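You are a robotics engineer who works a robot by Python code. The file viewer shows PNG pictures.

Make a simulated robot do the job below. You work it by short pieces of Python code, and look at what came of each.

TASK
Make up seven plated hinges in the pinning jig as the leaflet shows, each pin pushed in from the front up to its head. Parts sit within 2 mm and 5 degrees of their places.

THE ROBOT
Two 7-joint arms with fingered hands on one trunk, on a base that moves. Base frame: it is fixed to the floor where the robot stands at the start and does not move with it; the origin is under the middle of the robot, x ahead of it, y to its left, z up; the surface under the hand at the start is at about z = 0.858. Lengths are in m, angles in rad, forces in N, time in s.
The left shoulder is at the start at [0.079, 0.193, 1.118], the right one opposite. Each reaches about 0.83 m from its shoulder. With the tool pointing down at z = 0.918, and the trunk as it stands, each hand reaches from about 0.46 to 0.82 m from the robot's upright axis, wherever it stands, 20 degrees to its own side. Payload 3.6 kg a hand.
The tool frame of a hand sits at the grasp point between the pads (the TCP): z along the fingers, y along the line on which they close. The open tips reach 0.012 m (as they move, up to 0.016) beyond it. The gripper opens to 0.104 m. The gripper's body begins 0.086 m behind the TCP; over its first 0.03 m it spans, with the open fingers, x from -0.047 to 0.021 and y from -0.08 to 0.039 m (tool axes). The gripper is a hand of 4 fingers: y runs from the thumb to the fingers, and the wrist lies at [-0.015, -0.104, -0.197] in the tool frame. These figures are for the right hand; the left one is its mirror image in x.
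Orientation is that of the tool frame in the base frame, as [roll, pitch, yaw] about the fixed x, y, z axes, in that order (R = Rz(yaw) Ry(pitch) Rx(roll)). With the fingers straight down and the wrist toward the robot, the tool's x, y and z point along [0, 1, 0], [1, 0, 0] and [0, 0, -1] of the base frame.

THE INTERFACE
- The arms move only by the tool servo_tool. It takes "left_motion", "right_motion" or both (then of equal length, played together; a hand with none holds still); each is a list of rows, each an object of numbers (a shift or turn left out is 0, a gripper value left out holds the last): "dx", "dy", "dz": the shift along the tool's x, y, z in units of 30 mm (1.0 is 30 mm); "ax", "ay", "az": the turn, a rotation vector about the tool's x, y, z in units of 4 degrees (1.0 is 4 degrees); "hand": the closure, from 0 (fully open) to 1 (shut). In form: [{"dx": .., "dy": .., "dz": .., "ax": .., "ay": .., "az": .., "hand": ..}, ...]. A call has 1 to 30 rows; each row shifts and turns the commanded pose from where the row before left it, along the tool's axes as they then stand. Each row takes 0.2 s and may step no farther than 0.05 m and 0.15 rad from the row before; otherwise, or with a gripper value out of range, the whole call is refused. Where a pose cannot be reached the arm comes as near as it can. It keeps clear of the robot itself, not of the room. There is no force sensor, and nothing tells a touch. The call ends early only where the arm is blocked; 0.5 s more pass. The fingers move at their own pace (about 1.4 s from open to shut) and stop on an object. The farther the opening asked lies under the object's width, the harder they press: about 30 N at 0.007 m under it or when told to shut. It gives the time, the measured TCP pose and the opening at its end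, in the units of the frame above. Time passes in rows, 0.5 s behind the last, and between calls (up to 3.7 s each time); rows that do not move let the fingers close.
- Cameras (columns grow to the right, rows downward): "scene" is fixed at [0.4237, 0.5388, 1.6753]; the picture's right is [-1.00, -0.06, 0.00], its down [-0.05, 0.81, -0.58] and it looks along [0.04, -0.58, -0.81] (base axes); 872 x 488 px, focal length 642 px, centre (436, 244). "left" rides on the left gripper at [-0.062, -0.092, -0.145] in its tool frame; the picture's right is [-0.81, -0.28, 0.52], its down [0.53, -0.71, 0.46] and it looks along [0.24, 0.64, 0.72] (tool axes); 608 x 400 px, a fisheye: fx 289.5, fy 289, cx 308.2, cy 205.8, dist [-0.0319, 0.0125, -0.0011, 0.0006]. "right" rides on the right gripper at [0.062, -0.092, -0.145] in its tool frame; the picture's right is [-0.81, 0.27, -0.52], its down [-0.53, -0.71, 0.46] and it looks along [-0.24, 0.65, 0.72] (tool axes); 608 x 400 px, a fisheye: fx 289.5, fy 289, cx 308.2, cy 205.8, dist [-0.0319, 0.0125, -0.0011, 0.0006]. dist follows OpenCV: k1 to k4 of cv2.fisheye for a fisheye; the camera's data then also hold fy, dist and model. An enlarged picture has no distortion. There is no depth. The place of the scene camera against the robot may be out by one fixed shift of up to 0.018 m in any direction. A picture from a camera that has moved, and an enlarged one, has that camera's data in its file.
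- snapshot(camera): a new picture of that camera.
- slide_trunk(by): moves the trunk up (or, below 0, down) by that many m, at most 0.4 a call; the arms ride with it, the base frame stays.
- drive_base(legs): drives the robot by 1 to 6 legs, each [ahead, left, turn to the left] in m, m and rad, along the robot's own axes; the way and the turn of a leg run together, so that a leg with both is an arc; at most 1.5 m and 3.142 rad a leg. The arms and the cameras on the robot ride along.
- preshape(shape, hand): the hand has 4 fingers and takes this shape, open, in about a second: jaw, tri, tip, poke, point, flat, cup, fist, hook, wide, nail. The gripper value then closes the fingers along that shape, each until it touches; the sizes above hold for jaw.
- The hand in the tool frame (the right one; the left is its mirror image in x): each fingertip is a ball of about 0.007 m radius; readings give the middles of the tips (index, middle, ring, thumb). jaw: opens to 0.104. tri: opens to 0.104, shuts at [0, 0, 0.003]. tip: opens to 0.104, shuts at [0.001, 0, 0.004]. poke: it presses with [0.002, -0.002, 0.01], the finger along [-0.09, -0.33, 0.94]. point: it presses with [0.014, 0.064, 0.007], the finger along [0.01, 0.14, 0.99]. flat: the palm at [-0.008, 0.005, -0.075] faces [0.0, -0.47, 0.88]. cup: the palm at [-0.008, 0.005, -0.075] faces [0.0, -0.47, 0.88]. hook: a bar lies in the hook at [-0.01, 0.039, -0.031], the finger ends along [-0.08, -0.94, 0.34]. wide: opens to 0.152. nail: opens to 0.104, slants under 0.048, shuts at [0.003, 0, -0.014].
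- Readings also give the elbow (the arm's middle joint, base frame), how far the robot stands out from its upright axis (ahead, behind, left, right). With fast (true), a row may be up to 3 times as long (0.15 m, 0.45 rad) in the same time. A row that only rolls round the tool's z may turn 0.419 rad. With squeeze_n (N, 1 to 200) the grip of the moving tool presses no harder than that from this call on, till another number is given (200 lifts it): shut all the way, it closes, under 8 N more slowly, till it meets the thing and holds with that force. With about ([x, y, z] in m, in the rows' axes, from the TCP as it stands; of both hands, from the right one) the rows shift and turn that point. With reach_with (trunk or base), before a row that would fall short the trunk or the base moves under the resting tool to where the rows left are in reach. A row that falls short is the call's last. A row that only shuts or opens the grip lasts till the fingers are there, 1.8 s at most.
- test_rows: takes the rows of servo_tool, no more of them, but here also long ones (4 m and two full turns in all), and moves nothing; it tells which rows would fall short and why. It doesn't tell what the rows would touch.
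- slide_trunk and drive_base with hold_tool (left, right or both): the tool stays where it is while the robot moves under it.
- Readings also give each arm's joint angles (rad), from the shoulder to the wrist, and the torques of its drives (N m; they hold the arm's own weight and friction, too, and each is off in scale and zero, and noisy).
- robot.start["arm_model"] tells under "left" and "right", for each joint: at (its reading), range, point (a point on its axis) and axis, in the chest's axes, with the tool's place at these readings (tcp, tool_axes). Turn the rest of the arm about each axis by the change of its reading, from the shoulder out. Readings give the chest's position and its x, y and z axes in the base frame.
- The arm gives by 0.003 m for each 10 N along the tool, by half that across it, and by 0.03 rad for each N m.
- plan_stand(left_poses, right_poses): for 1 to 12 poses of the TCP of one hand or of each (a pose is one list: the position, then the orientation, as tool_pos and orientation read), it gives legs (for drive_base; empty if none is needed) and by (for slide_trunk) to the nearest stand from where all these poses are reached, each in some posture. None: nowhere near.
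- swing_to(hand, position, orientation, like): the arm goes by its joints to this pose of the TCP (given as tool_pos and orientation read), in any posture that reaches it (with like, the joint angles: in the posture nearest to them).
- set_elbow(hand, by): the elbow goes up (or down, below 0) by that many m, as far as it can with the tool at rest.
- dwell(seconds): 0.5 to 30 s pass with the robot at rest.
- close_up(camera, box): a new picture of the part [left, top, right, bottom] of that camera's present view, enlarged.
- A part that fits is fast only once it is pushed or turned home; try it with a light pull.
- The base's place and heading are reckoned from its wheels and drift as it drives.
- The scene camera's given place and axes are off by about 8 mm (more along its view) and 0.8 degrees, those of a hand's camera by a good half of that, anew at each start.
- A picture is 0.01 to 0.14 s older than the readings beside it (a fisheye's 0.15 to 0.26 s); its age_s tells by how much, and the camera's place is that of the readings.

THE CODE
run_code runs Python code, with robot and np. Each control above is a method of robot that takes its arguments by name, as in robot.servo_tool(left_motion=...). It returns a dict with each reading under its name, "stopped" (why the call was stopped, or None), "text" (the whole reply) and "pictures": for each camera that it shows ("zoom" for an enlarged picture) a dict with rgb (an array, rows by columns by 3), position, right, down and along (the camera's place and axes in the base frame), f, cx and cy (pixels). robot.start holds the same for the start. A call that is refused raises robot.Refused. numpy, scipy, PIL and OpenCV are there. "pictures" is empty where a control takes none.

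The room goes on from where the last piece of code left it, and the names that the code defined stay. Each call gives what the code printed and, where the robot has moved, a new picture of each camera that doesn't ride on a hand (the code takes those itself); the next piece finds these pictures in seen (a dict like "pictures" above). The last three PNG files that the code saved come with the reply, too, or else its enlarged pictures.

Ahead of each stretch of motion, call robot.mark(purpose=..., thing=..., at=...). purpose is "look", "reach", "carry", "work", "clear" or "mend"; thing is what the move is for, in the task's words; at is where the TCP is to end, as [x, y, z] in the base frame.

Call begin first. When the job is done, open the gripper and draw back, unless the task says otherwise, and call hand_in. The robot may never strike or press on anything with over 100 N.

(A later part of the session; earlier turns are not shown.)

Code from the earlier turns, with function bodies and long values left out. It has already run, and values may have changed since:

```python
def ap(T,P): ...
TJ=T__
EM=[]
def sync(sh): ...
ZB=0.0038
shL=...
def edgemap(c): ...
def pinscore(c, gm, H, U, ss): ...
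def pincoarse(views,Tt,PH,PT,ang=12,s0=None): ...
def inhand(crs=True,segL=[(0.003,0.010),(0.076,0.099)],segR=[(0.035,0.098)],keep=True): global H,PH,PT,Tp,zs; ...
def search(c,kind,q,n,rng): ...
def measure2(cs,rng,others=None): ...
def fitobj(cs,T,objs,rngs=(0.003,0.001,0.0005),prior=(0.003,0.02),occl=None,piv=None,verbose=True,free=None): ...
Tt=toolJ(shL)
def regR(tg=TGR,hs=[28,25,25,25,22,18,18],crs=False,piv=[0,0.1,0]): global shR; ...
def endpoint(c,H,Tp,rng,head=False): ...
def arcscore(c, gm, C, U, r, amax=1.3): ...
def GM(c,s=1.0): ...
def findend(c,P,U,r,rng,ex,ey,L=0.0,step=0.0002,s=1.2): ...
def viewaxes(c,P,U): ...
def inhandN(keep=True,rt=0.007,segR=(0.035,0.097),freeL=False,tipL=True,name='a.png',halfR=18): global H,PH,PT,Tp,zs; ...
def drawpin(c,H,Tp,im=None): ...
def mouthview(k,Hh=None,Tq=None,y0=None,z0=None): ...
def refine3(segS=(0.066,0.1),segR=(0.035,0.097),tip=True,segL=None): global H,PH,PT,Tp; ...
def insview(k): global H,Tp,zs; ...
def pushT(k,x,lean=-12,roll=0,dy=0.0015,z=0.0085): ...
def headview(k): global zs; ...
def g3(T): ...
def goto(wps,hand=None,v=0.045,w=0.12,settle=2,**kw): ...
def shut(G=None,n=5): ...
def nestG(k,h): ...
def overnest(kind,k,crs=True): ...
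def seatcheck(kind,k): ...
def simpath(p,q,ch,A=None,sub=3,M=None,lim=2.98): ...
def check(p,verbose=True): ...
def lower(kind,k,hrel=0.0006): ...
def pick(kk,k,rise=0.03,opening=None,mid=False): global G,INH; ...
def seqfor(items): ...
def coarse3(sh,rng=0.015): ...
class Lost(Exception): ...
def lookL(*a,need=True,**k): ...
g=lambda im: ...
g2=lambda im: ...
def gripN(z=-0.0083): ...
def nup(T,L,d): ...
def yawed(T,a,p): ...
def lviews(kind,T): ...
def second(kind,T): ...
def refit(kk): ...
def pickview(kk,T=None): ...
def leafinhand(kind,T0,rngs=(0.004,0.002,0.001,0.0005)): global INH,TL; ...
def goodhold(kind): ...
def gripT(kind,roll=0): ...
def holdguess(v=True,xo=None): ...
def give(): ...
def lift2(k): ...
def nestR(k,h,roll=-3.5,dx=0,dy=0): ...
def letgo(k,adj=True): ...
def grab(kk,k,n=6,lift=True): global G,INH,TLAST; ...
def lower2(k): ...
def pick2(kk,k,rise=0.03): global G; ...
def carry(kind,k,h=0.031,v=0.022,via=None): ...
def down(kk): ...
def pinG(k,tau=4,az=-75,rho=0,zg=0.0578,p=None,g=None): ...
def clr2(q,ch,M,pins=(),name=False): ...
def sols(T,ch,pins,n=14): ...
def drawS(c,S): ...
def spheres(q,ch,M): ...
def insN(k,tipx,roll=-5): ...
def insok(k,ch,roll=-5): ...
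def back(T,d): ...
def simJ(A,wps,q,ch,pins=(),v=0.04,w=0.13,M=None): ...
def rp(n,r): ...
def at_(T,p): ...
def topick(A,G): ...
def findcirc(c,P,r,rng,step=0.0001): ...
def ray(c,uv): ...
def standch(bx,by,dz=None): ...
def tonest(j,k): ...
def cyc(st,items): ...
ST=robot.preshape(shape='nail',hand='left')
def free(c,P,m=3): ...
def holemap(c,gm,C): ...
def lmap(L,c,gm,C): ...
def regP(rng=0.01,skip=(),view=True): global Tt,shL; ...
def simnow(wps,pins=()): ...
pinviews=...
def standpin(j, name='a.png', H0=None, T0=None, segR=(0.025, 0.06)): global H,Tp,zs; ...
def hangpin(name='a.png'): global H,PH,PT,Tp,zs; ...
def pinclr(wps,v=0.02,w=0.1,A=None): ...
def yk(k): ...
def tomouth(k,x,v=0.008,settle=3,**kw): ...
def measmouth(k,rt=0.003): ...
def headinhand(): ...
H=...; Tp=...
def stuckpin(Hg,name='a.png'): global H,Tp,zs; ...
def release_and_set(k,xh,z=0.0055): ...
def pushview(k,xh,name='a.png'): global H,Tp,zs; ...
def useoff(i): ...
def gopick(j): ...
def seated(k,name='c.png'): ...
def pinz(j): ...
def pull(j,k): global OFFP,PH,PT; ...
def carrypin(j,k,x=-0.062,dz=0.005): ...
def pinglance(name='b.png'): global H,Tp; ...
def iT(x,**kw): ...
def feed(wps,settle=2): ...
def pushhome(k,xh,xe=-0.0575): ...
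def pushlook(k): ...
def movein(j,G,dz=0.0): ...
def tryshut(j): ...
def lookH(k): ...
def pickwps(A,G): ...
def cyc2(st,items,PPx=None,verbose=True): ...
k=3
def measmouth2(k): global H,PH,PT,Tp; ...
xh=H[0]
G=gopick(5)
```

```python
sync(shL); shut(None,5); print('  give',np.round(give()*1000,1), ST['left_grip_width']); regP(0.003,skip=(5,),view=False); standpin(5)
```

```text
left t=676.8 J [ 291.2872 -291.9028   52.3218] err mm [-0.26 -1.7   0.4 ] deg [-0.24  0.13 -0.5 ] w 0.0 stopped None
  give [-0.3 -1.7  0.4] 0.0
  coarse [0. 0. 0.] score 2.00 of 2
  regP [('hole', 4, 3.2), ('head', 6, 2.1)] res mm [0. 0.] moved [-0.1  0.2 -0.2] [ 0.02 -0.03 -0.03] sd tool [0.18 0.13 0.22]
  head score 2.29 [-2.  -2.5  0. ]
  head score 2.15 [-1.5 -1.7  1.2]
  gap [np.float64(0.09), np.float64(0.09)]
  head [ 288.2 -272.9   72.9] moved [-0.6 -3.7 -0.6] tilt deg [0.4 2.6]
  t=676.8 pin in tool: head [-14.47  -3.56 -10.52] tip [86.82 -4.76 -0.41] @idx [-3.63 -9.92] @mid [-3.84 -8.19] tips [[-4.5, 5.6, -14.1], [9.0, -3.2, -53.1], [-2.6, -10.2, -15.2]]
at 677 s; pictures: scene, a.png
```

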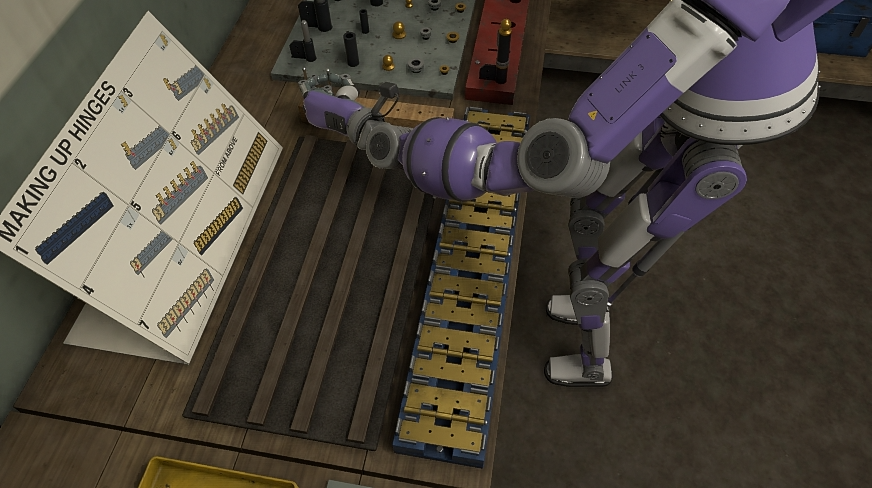

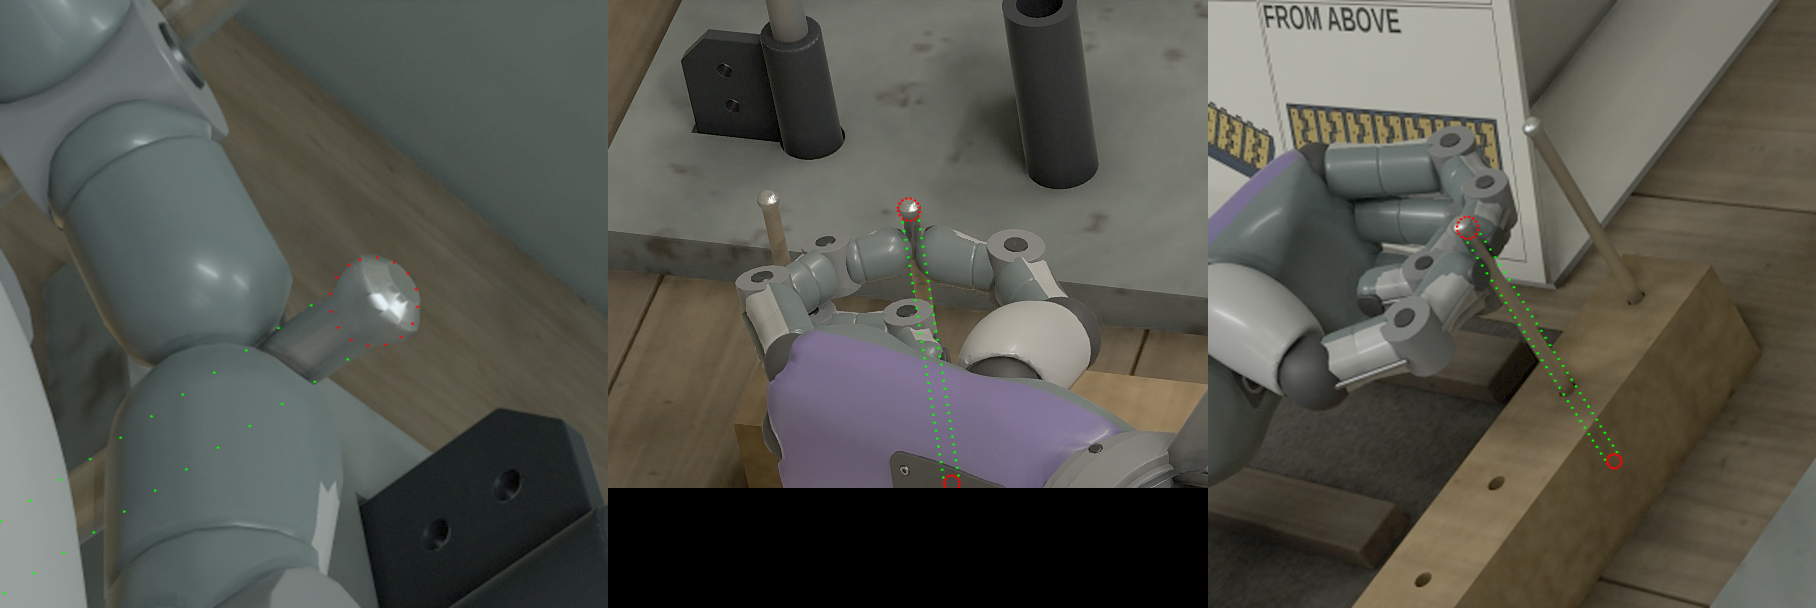

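```python
k=2; pull(5,k)
```

```text
sim    n=9 err 0.0000 clr 0.005 pin6/6@0 marg 0.81 dq 0.03 [ 0.78  0.49 -0.92  1.2   0.13  0.27  2.2 ]
  sim: rows 9 err 0.0000 clear 0.017/0.017 margin 0.81 q [ 0.78  0.49 -0.92  1.2   0.13  0.27  2.2 ]
left t=679.1 J [ 292.353  -288.3552  103.4266] err mm [-0.27  0.13  0.86] deg [-0.04 -0.07 -0.25] w 0.0 stopped None
  give [-0.3  0.1  0.9] 0.0
  coarse [ 1.  -1.   0.5] score 1.99 of 2
  regP [('hole', 4, 3.5), ('hole', 5, 3.1)] res mm [0.01 0.01] moved [-1.2  1.  -0.5] [-0.01  0.03  0.06] sd tool [0.64 0.41 0.74]
  head score 1.89 [ 0.   0.7 -1.5]
  head score 2.14 [ 0.6  1.3 -1.3]
  gap [np.float64(0.22), np.float64(0.22)]
  dir [-1. -9.] 2.737502635487266 1.589650305869295 0.2261600511167586
  pin fit n=17 ends=2 med=0.029 len=101.80 dH [ 0.73 -0.38 -0.21] dT [-1.19 -0.52 -0.08]
  t=679.1 pin in tool: head [-14.15  -2.91  -7.31] tip [ 86.26  -6.53 -23.66] @idx [-3.11 -8.23] @mid [ -3.73 -11.04] tips [[-4.5, 5.6, -14.1], [8.5, -2.4, -56.5], [-2.6, -10.2, -15.2]]
at 679 s; pictures: scene, a.png
```

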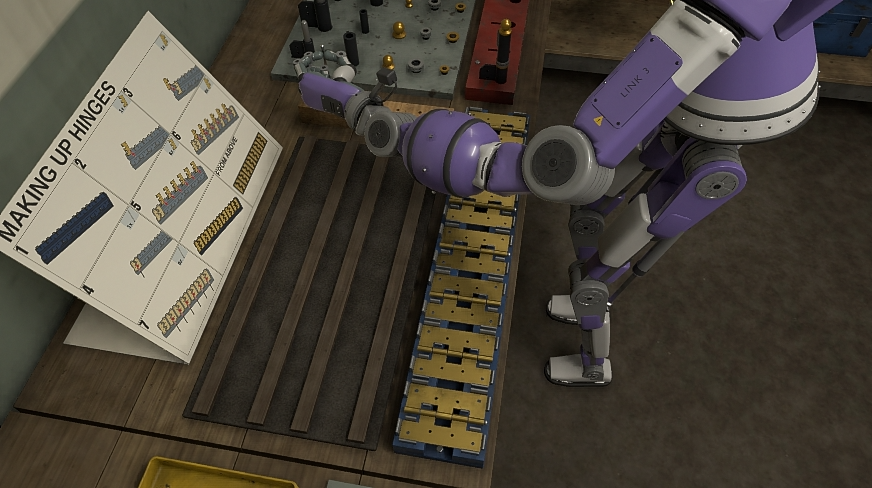

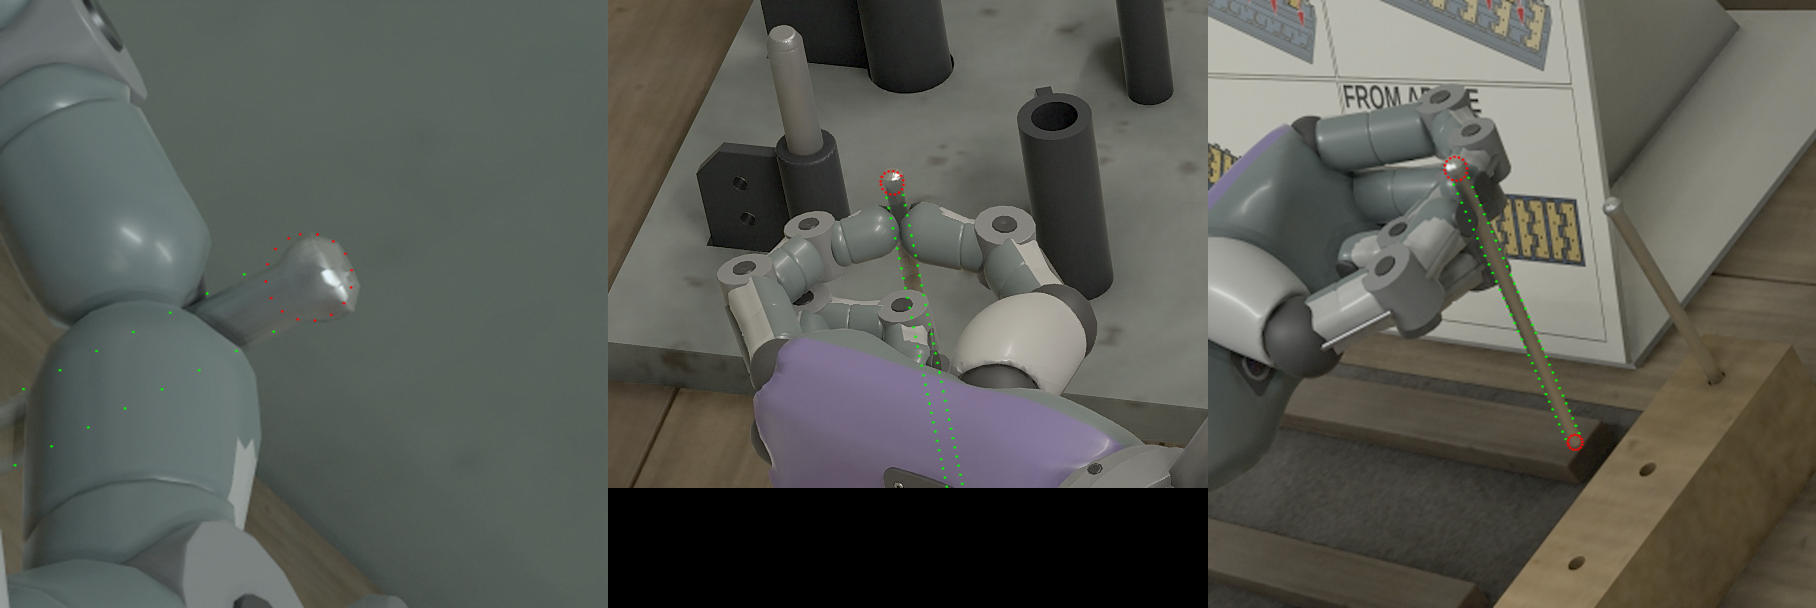

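```python
PH=np.array([-0.0144,-0.0038,-0.008]); PT=np.array([0.0863,-0.006,-0.0228])
if carrypin(5,k,x=-0.063,dz=0.004):
    lookH(k); OFFI=len(EM)-1; pinglance(); inhandN(freeL=True,rt=0.007); mouthview(k)
```

```text
sim    n=21 err 0.0001 clr 0.035 pin6/6@0 marg 0.75 dq 0.12 [ 0.52  1.63 -1.24  1.61 -0.7   1.08  0.96]
  pin clearance 0.0164 block @0 of 35
  sim: rows 35 err 0.0001 clear 0.048/0.048 margin 0.75 q [ 0.52  1.63 -1.25  1.61 -0.7   1.08  0.96]
left t=687.3 J [-159.7147   77.1682   -2.4941] err mm [ 2.04 -0.62  0.59] deg [-0.24  0.11 -0.02] w 0.0 stopped None
  give [ 2.  -0.6  0.6] 0.0 [0.496, 1.628, -1.222, 1.614, -0.696, 1.082, 0.963]
  fit n=449 holes=5 med=0.052mm d [-0.05  1.9  -1.65] [ 0.23 -0.11 -0.15] sd [0.34 0.12 0.27]
  hand was off by [ 0.1 -2.2  1.9] 0.30 deg
  guess [-164.7   82.7    9.7] [-62.9  83.    9.5]
  ends 2.42 4.02 shaft 2.71 len 101.99
  pin fit n=18 ends=2 med=0.030 len=102.04 dH [ 0.01 -0.1  -0.37] dT [ 0.05 -0.19  0.27]
  t=687.3 pin in tool: head [-14.35  -4.35  -7.49] tip [ 86.37   1.43 -22.75] @idx [-4.01 -8.38] @mid [ -3.02 -11.  ] tips [[-4.1, 5.4, -13.2], [8.5, -2.4, -56.5], [-2.6, -10.2, -15.2]]
  pin J head [-164.74   83.23    9.16] tip [-63.    75.6   10.15]
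at 687 s; pictures: scene, b.png, a.png, c.png
```

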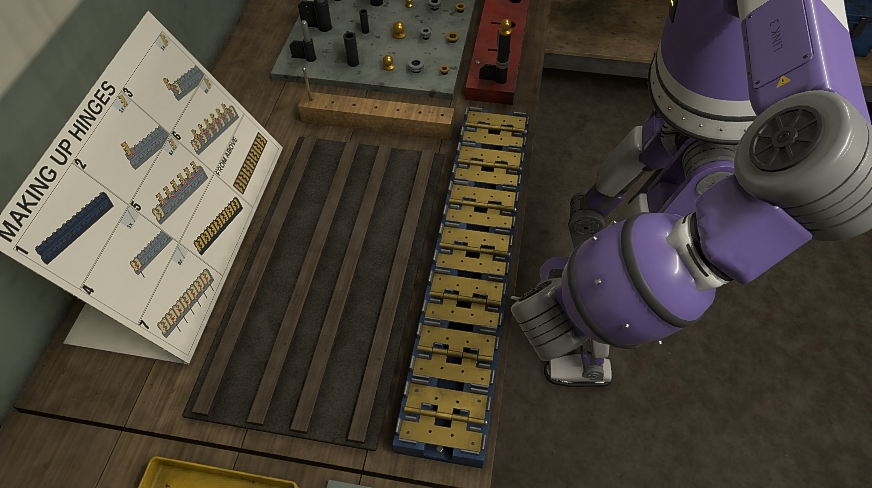

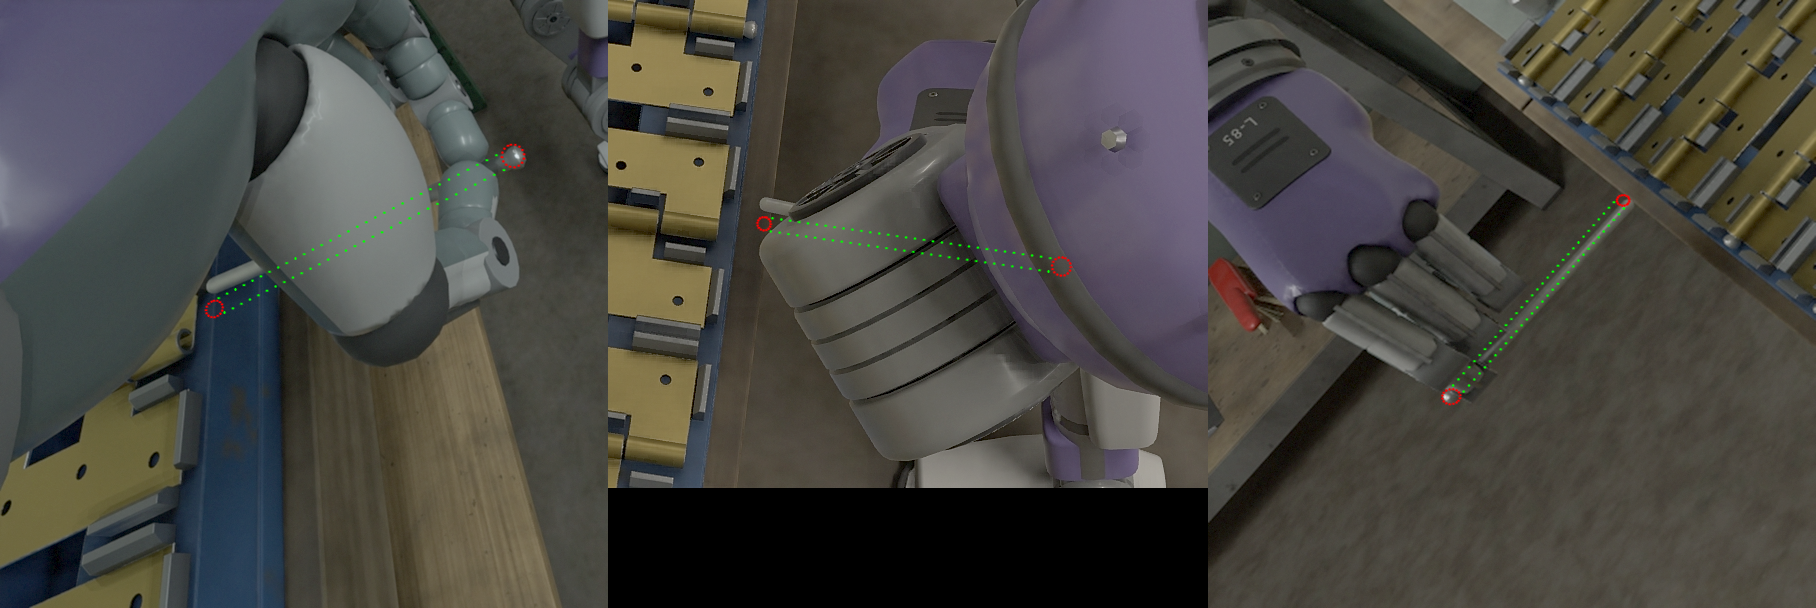

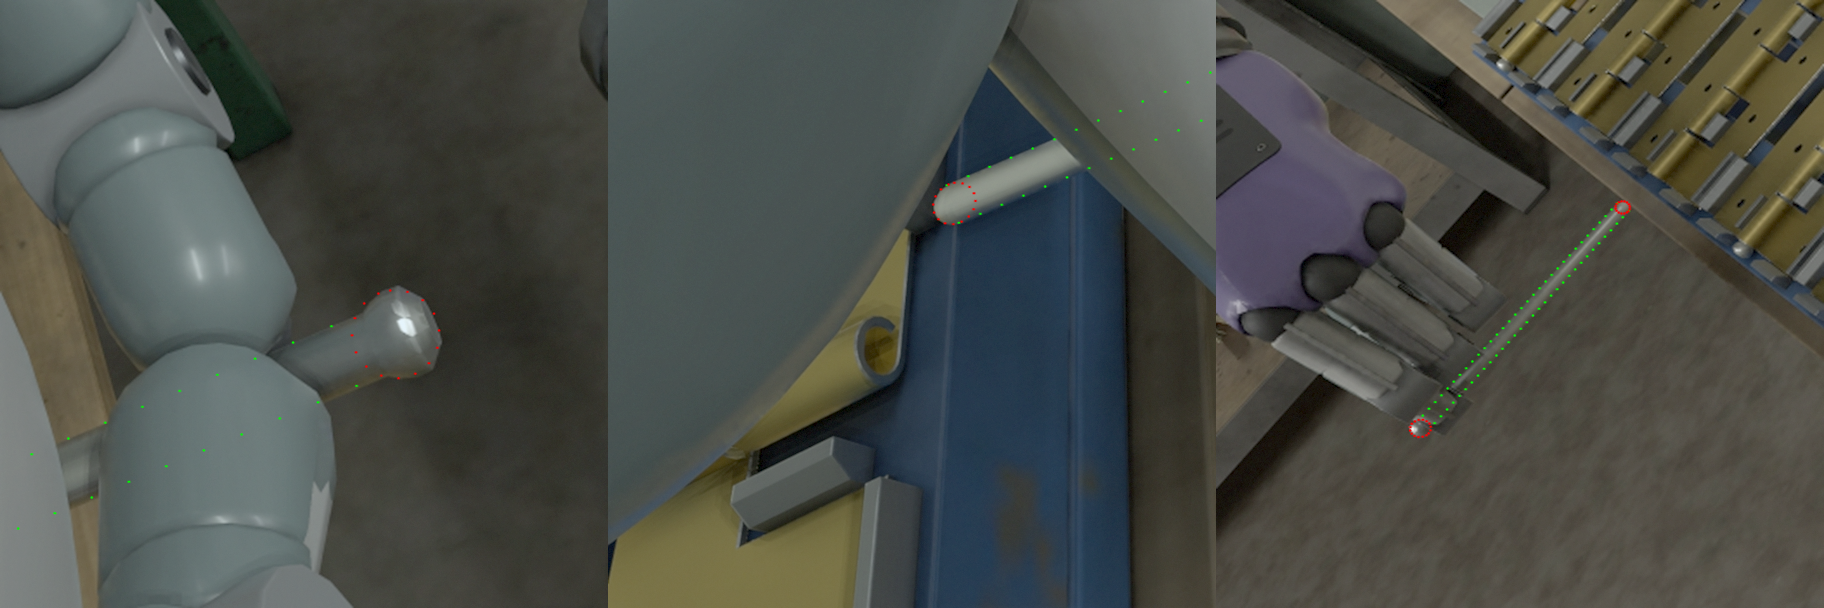

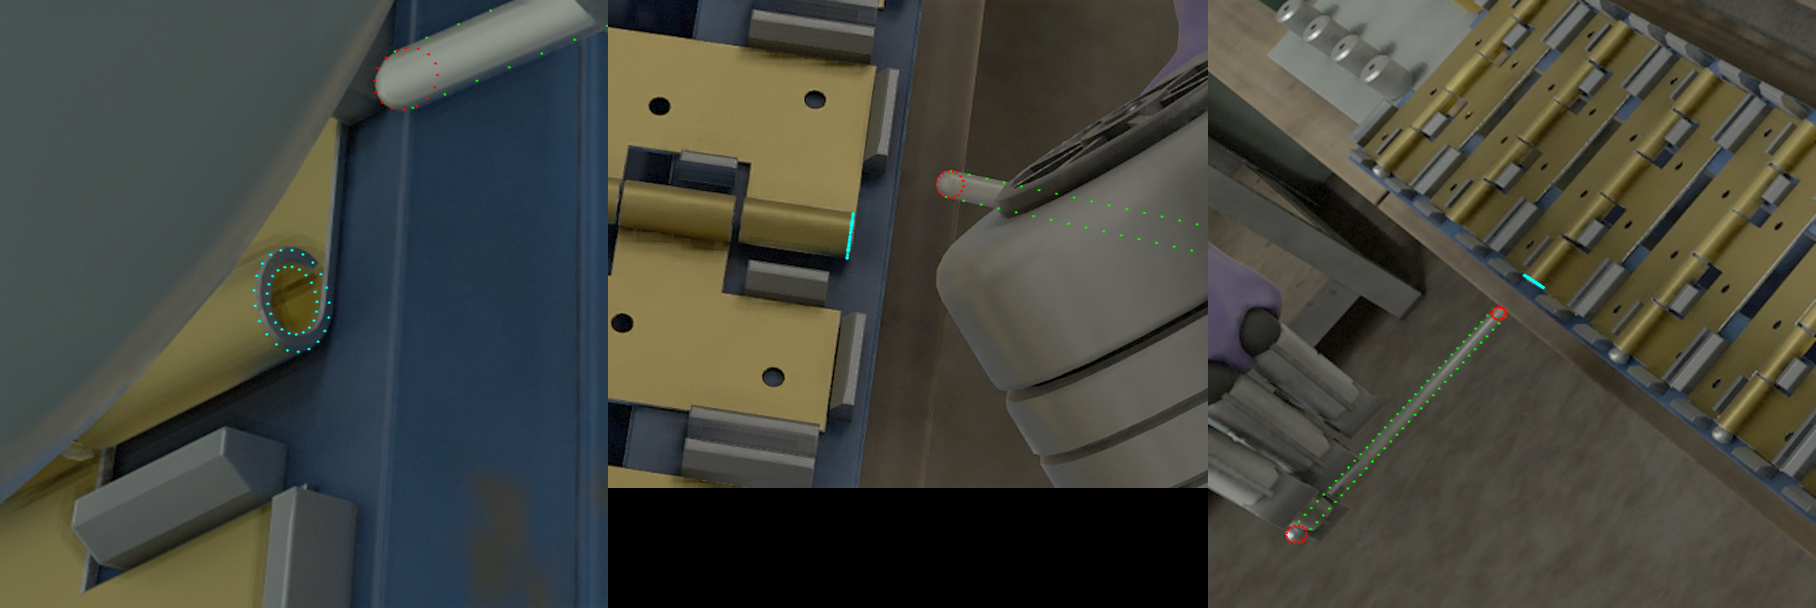

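```python
PHk,PTk=PH.copy(),PT.copy()
goto([(iT(-0.059,dz=0.0003),0.008),(iT(-0.0528,dz=0.0),0.004)],w=0.04,settle=3); print('  give',np.round(give()*1000,1)); measmouth2(k)
```

```text
sim: rows 6 err 0.0000 clear 0.130/0.130 margin 0.90 q [ 0.5   1.61 -1.22  1.58 -0.67  1.06  1.01]
left t=689.2 J [-150.2156   81.0351   -8.204 ] err mm [1.52 0.43 0.45] deg [-0.12 -0.24 -0.19] w 0.0 stopped None
  give [1.5 0.4 0.5]
  fit n=423 holes=4 med=0.044mm d [ 2.17 -1.27 -1.88] [-0.3   0.14  0.18] sd [0.45 0.13 0.4 ]
  ends 1.81 1.21 shaft 2.91 len 102.44
  pin fit n=18 ends=2 med=0.023 len=102.31 dH [ 0.08 -0.3  -0.38] dT [-0.06  0.03  0.08]
  t=689.2 pin in tool: head [-14.23  -3.95  -6.46] tip [ 86.79  -0.83 -22.32] @idx [-3.77 -7.36] @mid [ -3.24 -10.07] tips [[-5.4, 4.4, -13.8], [8.5, -2.4, -56.5], [-2.6, -10.2, -15.2]]
  pin J head [-157.03   86.09    4.38] tip [-54.75  88.48   4.98]
  tip off (y,z) mm [3.53 1.18] head off [1.14 0.58] by hand [-54.98   1.29   1.85]
at 689 s; pictures: scene, a.png, c.png
```

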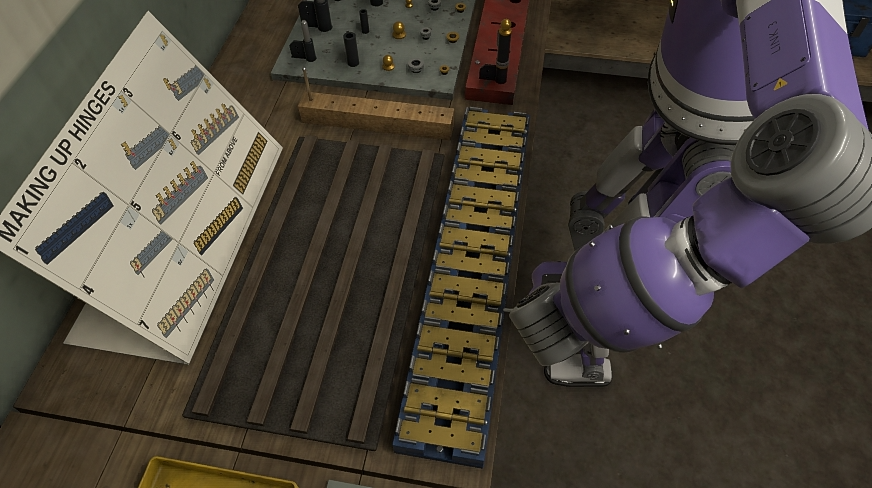

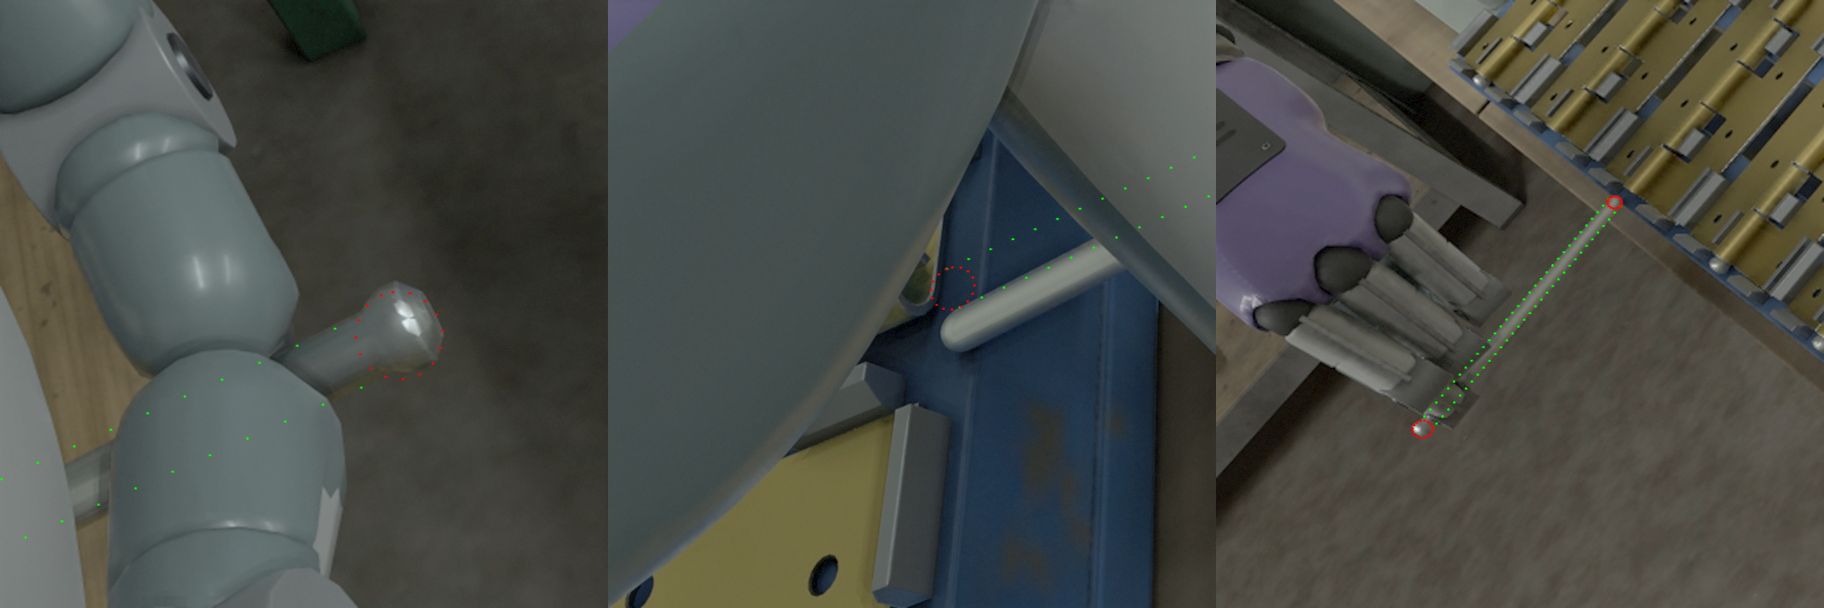

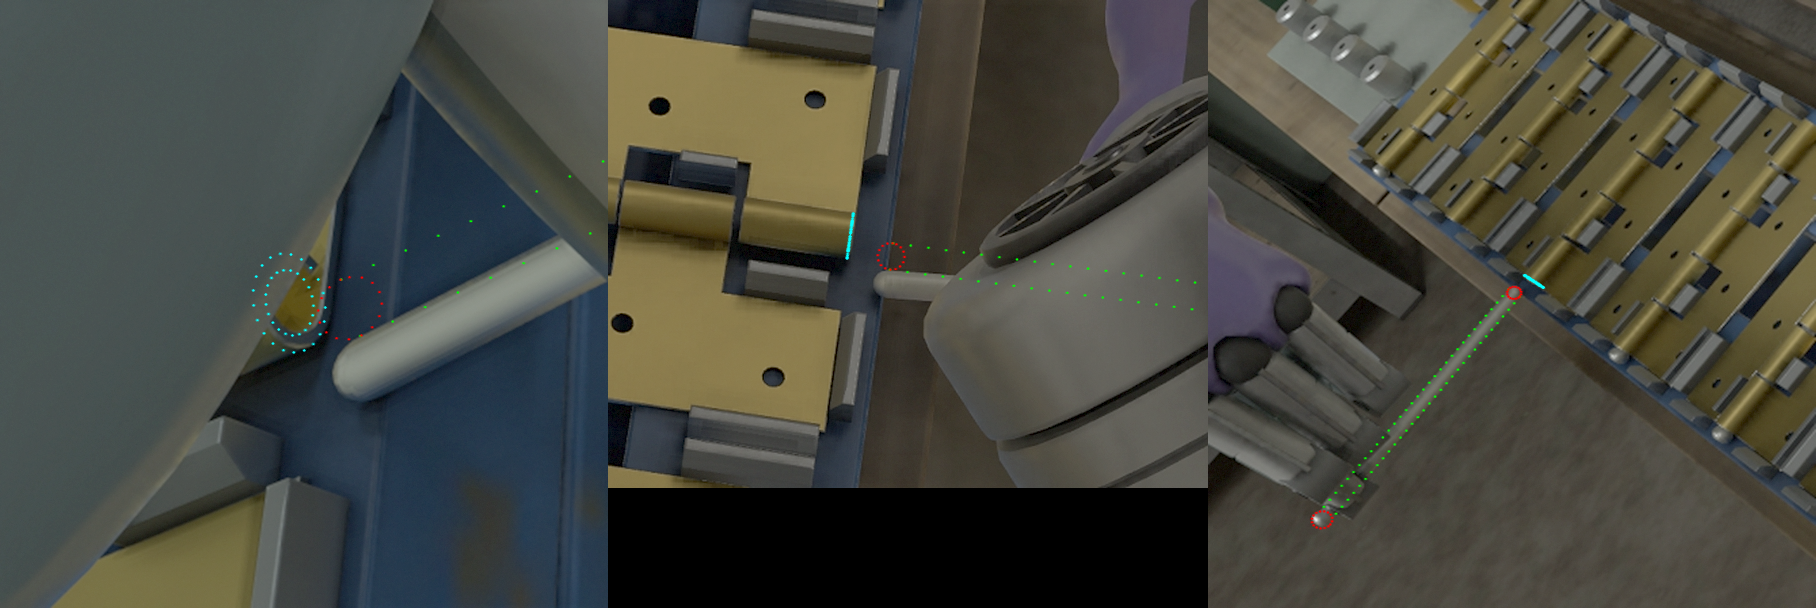

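```python
PH=np.array([-0.0144,-0.0038,-0.0075]); PT=np.array([0.0863,-0.005,-0.0228])
lookH(k); inhandN(freeL=True,rt=0.007); mouthview(k); print('  tip off (y,z) mm',np.round((Tp[1:]-[yk(k),ZB])*1000,2))
```

```text
fit n=425 holes=4 med=0.042mm d [ 0.01 -0.01  0.  ] [-0.02 -0.   -0.01] sd [0.46 0.12 0.37]
  hand was off by [-0. -0.  0.] 0.02 deg
  ends 1.96 3.73 shaft 2.90 len 102.25
  pin fit n=18 ends=2 med=0.011 len=102.35 dH [ 0.14 -0.07 -0.23] dT [ 0.24 -0.07 -0.06]
  t=689.2 pin in tool: head [-14.24  -3.76  -6.54] tip [ 87.12  -5.29 -20.63] @idx [-3.85 -7.34] @mid [-4.11 -9.74] tips [[-5.4, 4.4, -13.8], [8.5, -2.4, -56.5], [-2.6, -10.2, -15.2]]
  pin J head [-157.03   85.9     4.49] tip [-54.92  92.79   2.92]
  tip off (y,z) mm [ 7.83 -0.88]
at 689 s; pictures: a.png, c.png
```

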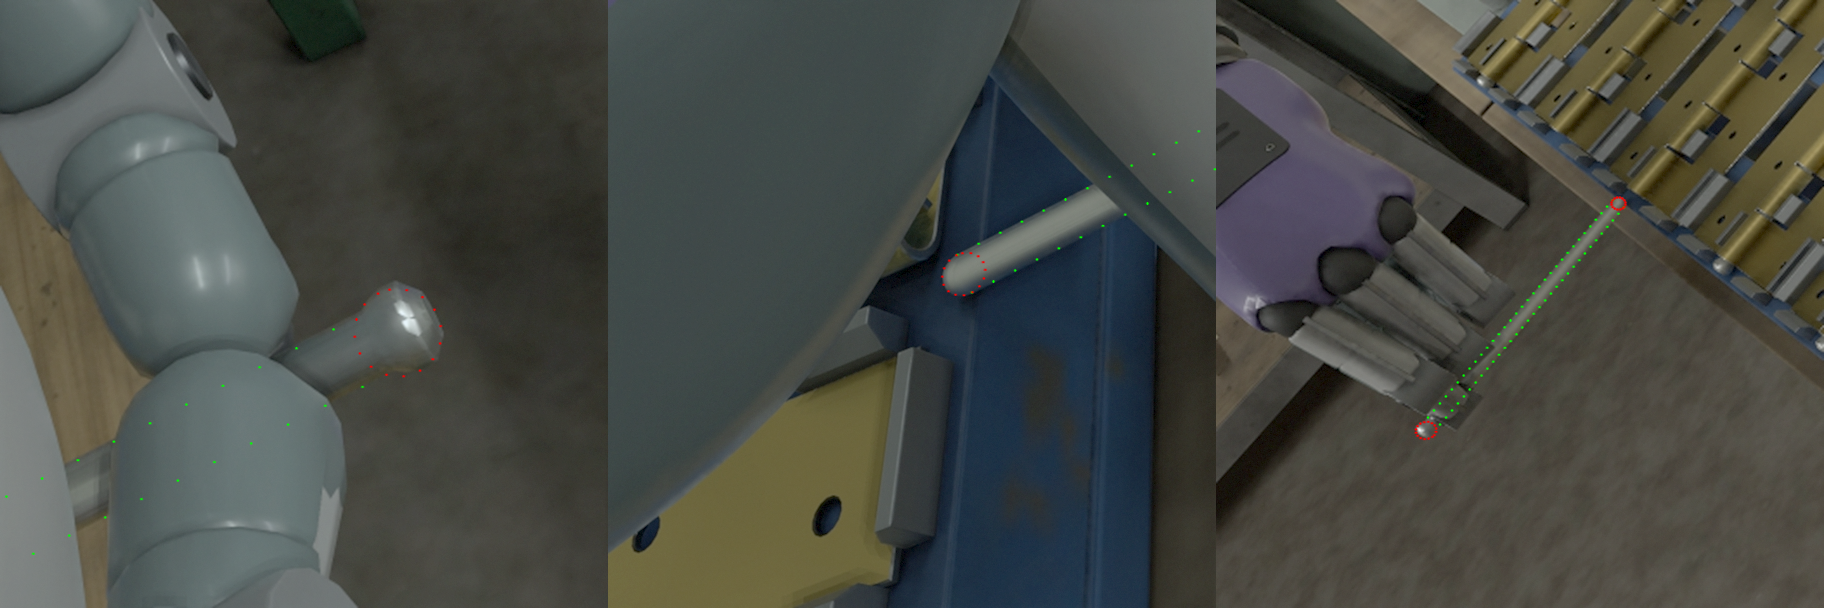

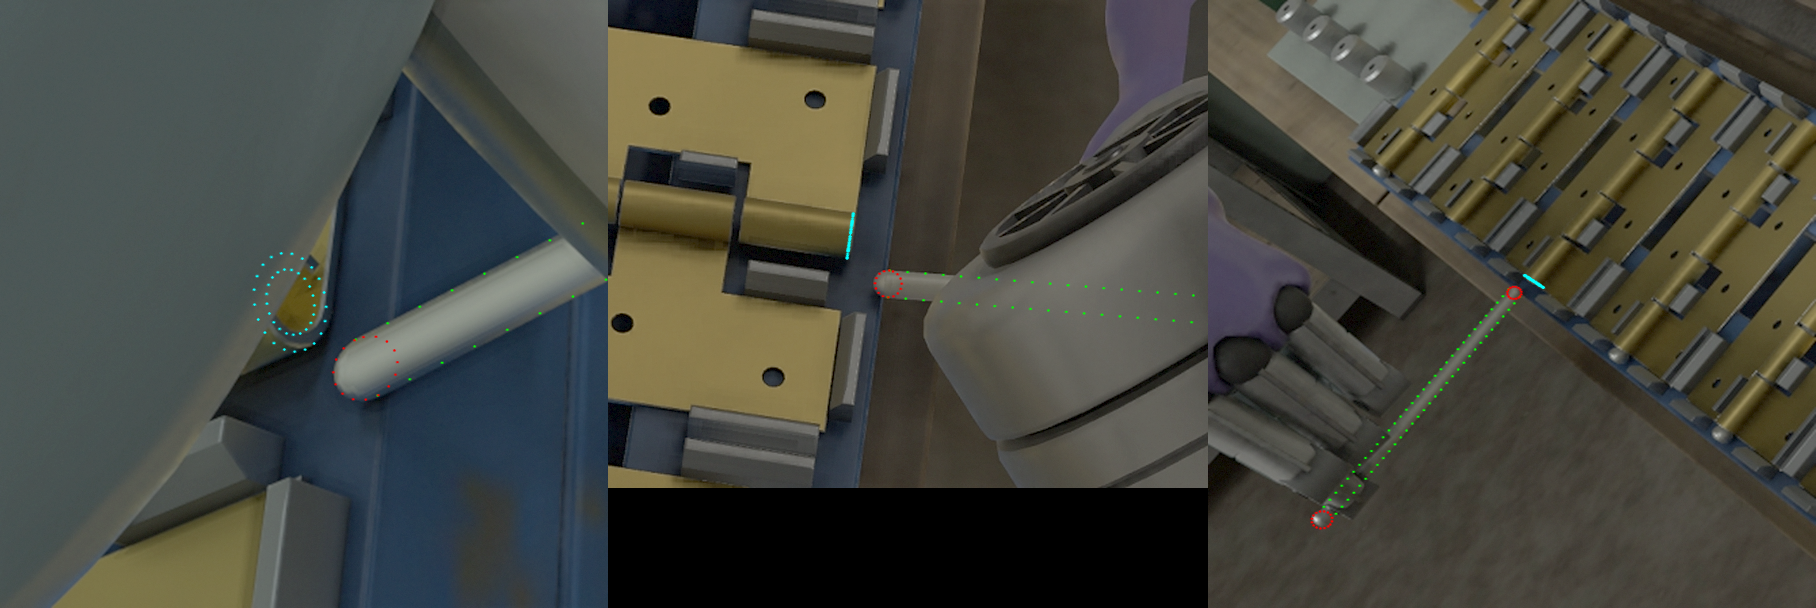

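```python
PHk,PTk=PH.copy(),PT.copy()
goto([(iT(-0.0533,dz=0.0002,dy=0.0003),0.004)],w=0.04,settle=3); print('  give',np.round(give()*1000,1))
def measmouth2(k):
    global H,Tp,PH,PT,PHk,PTk
    lookH(k); inhandN(freeL=True,rt=0.007); mouthview(k); print('  tip off (y,z) mm',np.round((Tp[1:]-[yk(k),ZB])*1000,2),'head off',np.round((H[1:]-[yk(k),ZB])*1000,2),'by hand',np.round((ap(Tt,PTk)-[0,yk(k),ZB])*1000,2))
measmouth2(k)
```

```text
sim: rows 4 err 0.0000 clear 0.132/0.132 margin 0.92 q [ 0.5   1.6  -1.21  1.58 -0.71  1.09  0.97]
left t=690.7 J [-146.6595   78.2391   -8.9155] err mm [ 3.68 -1.03 -0.  ] deg [-0.07  0.13 -0.2 ] w 0.0 stopped None
  give [ 3.7 -1.  -0. ]
  fit n=450 holes=7 med=0.054mm d [-1.71  0.98  1.71] [ 0.12 -0.2  -0.09] sd [0.35 0.11 0.28]
  hand was off by [ 1.7 -1.2 -1.3] 0.24 deg
  ends 2.24 2.73 shaft 2.73 len 102.27
  pin fit n=18 ends=2 med=0.010 len=102.05 dH [0.19 0.01 0.05] dT [-0.03  0.05  0.03]
  t=690.7 pin in tool: head [-14.41  -4.06  -7.06] tip [ 86.68  -5.75 -20.91] @idx [-4.16 -7.87] @mid [ -4.45 -10.24] tips [[-5.4, 4.4, -13.8], [8.5, -2.4, -56.5], [-2.6, -10.2, -15.2]]
  pin J head [-154.02   84.42    3.22] tip [-51.98  84.74   2.66]
  tip off (y,z) mm [-0.21 -1.14] head off [-0.53 -0.58] by hand [-51.58  -0.71  -1.44]
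at 691 s; pictures: scene, a.png, c.png
```

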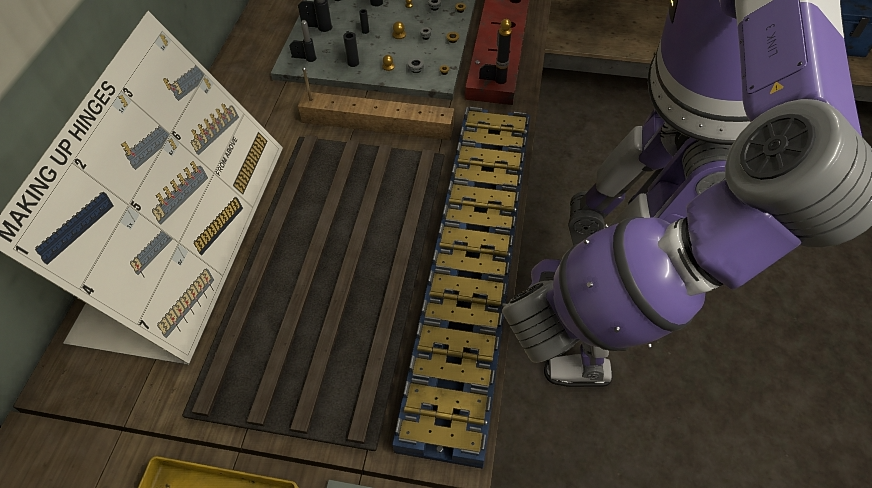

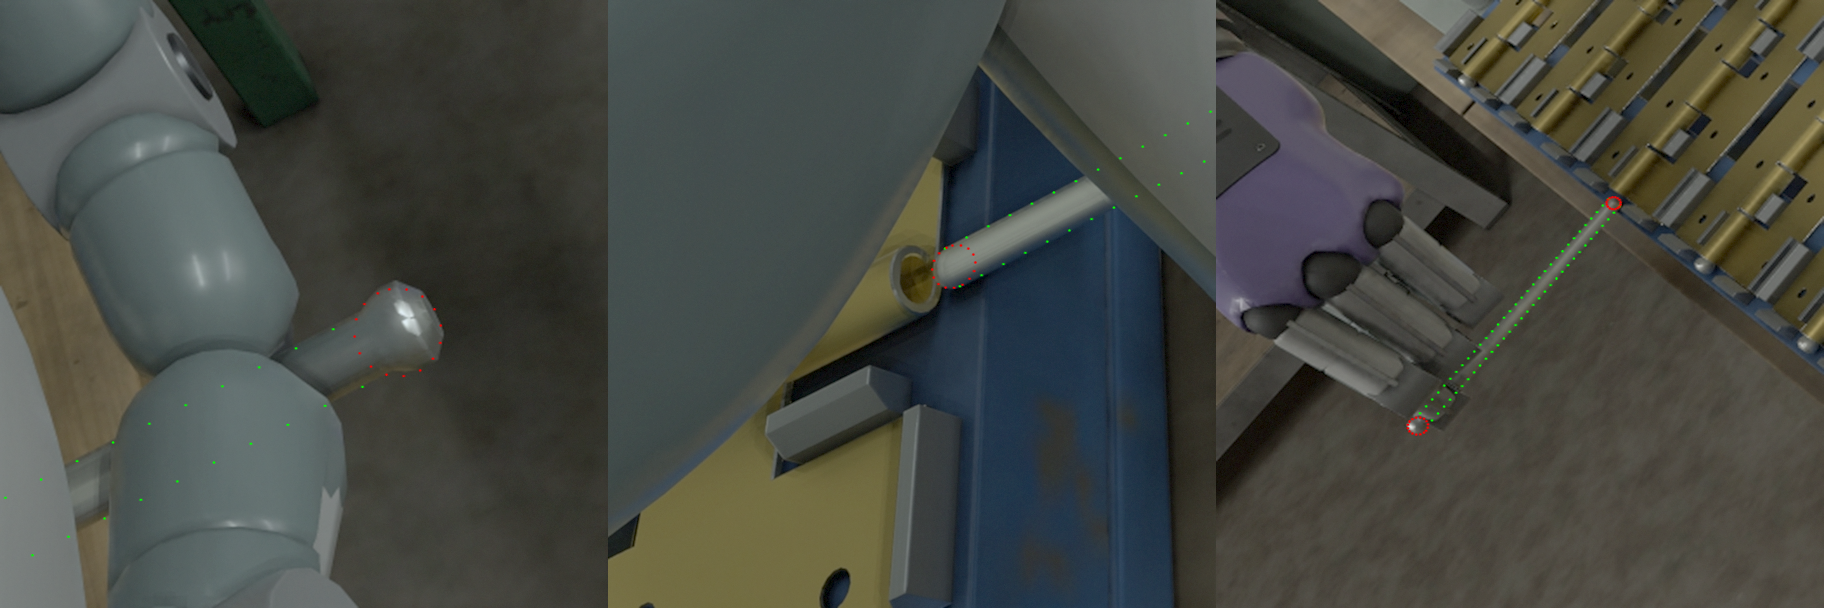

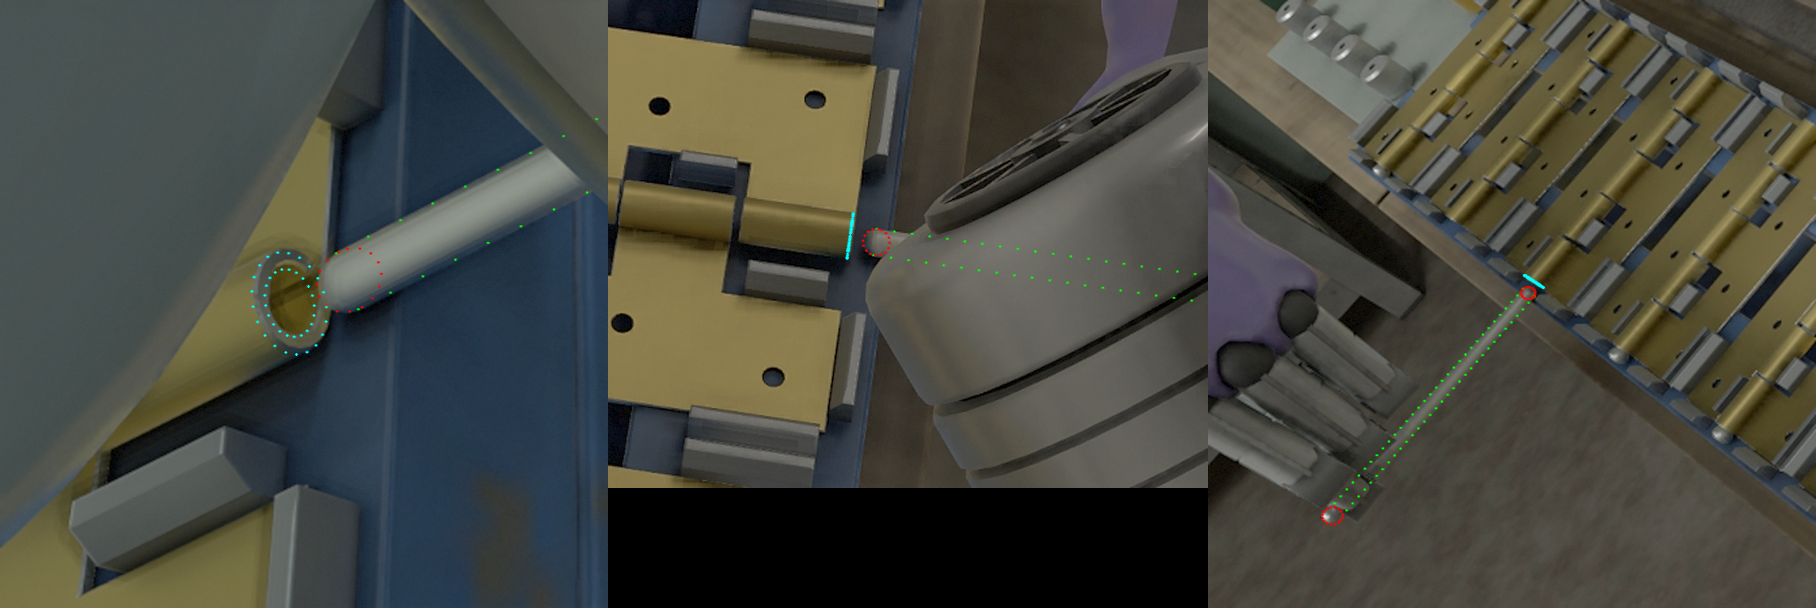

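```python
PHk,PTk=PH.copy(),PT.copy()
robot.mark(purpose='work',thing='pin',at=ap(TJ,iT(0.02)[:3,3]).tolist())
feed([(iT(-0.0513,dy=-0.0001,dz=-0.0004),0.002),(iT(-0.040,dy=-0.0001,dz=-0.0003),0.003)])
```

```text
sim: rows 6 err 0.0000 clear 0.128/0.128 margin 0.89 q [ 0.52  1.57 -1.18  1.56 -0.74  1.12  1.01]
left t=692.4 J [-136.0741   81.5192   -8.9284] err mm [ 2.6   1.92 -0.29] deg [-0.03  0.03  0.02] w 0.0 stopped None
  give [ 2.6  1.9 -0.3] 0.0
  fit n=470 holes=7 med=0.048mm d [ 1.28 -1.46 -0.35] [ 0.02  0.06 -0.2 ] sd [0.29 0.11 0.29]
  grip point [-130.1   86.     3.8] off [ 1.1 -0. ] tip by hand [-41.3  86.3   3.9]
  head [-143.4   86.8    4.9] off [1.8 1.1] tip x -41.7 gap 0.28 scores 2.4 2.7 in tool [-14.7  -4.8  -8.2]
at 692 s; pictures: scene, a.png
```

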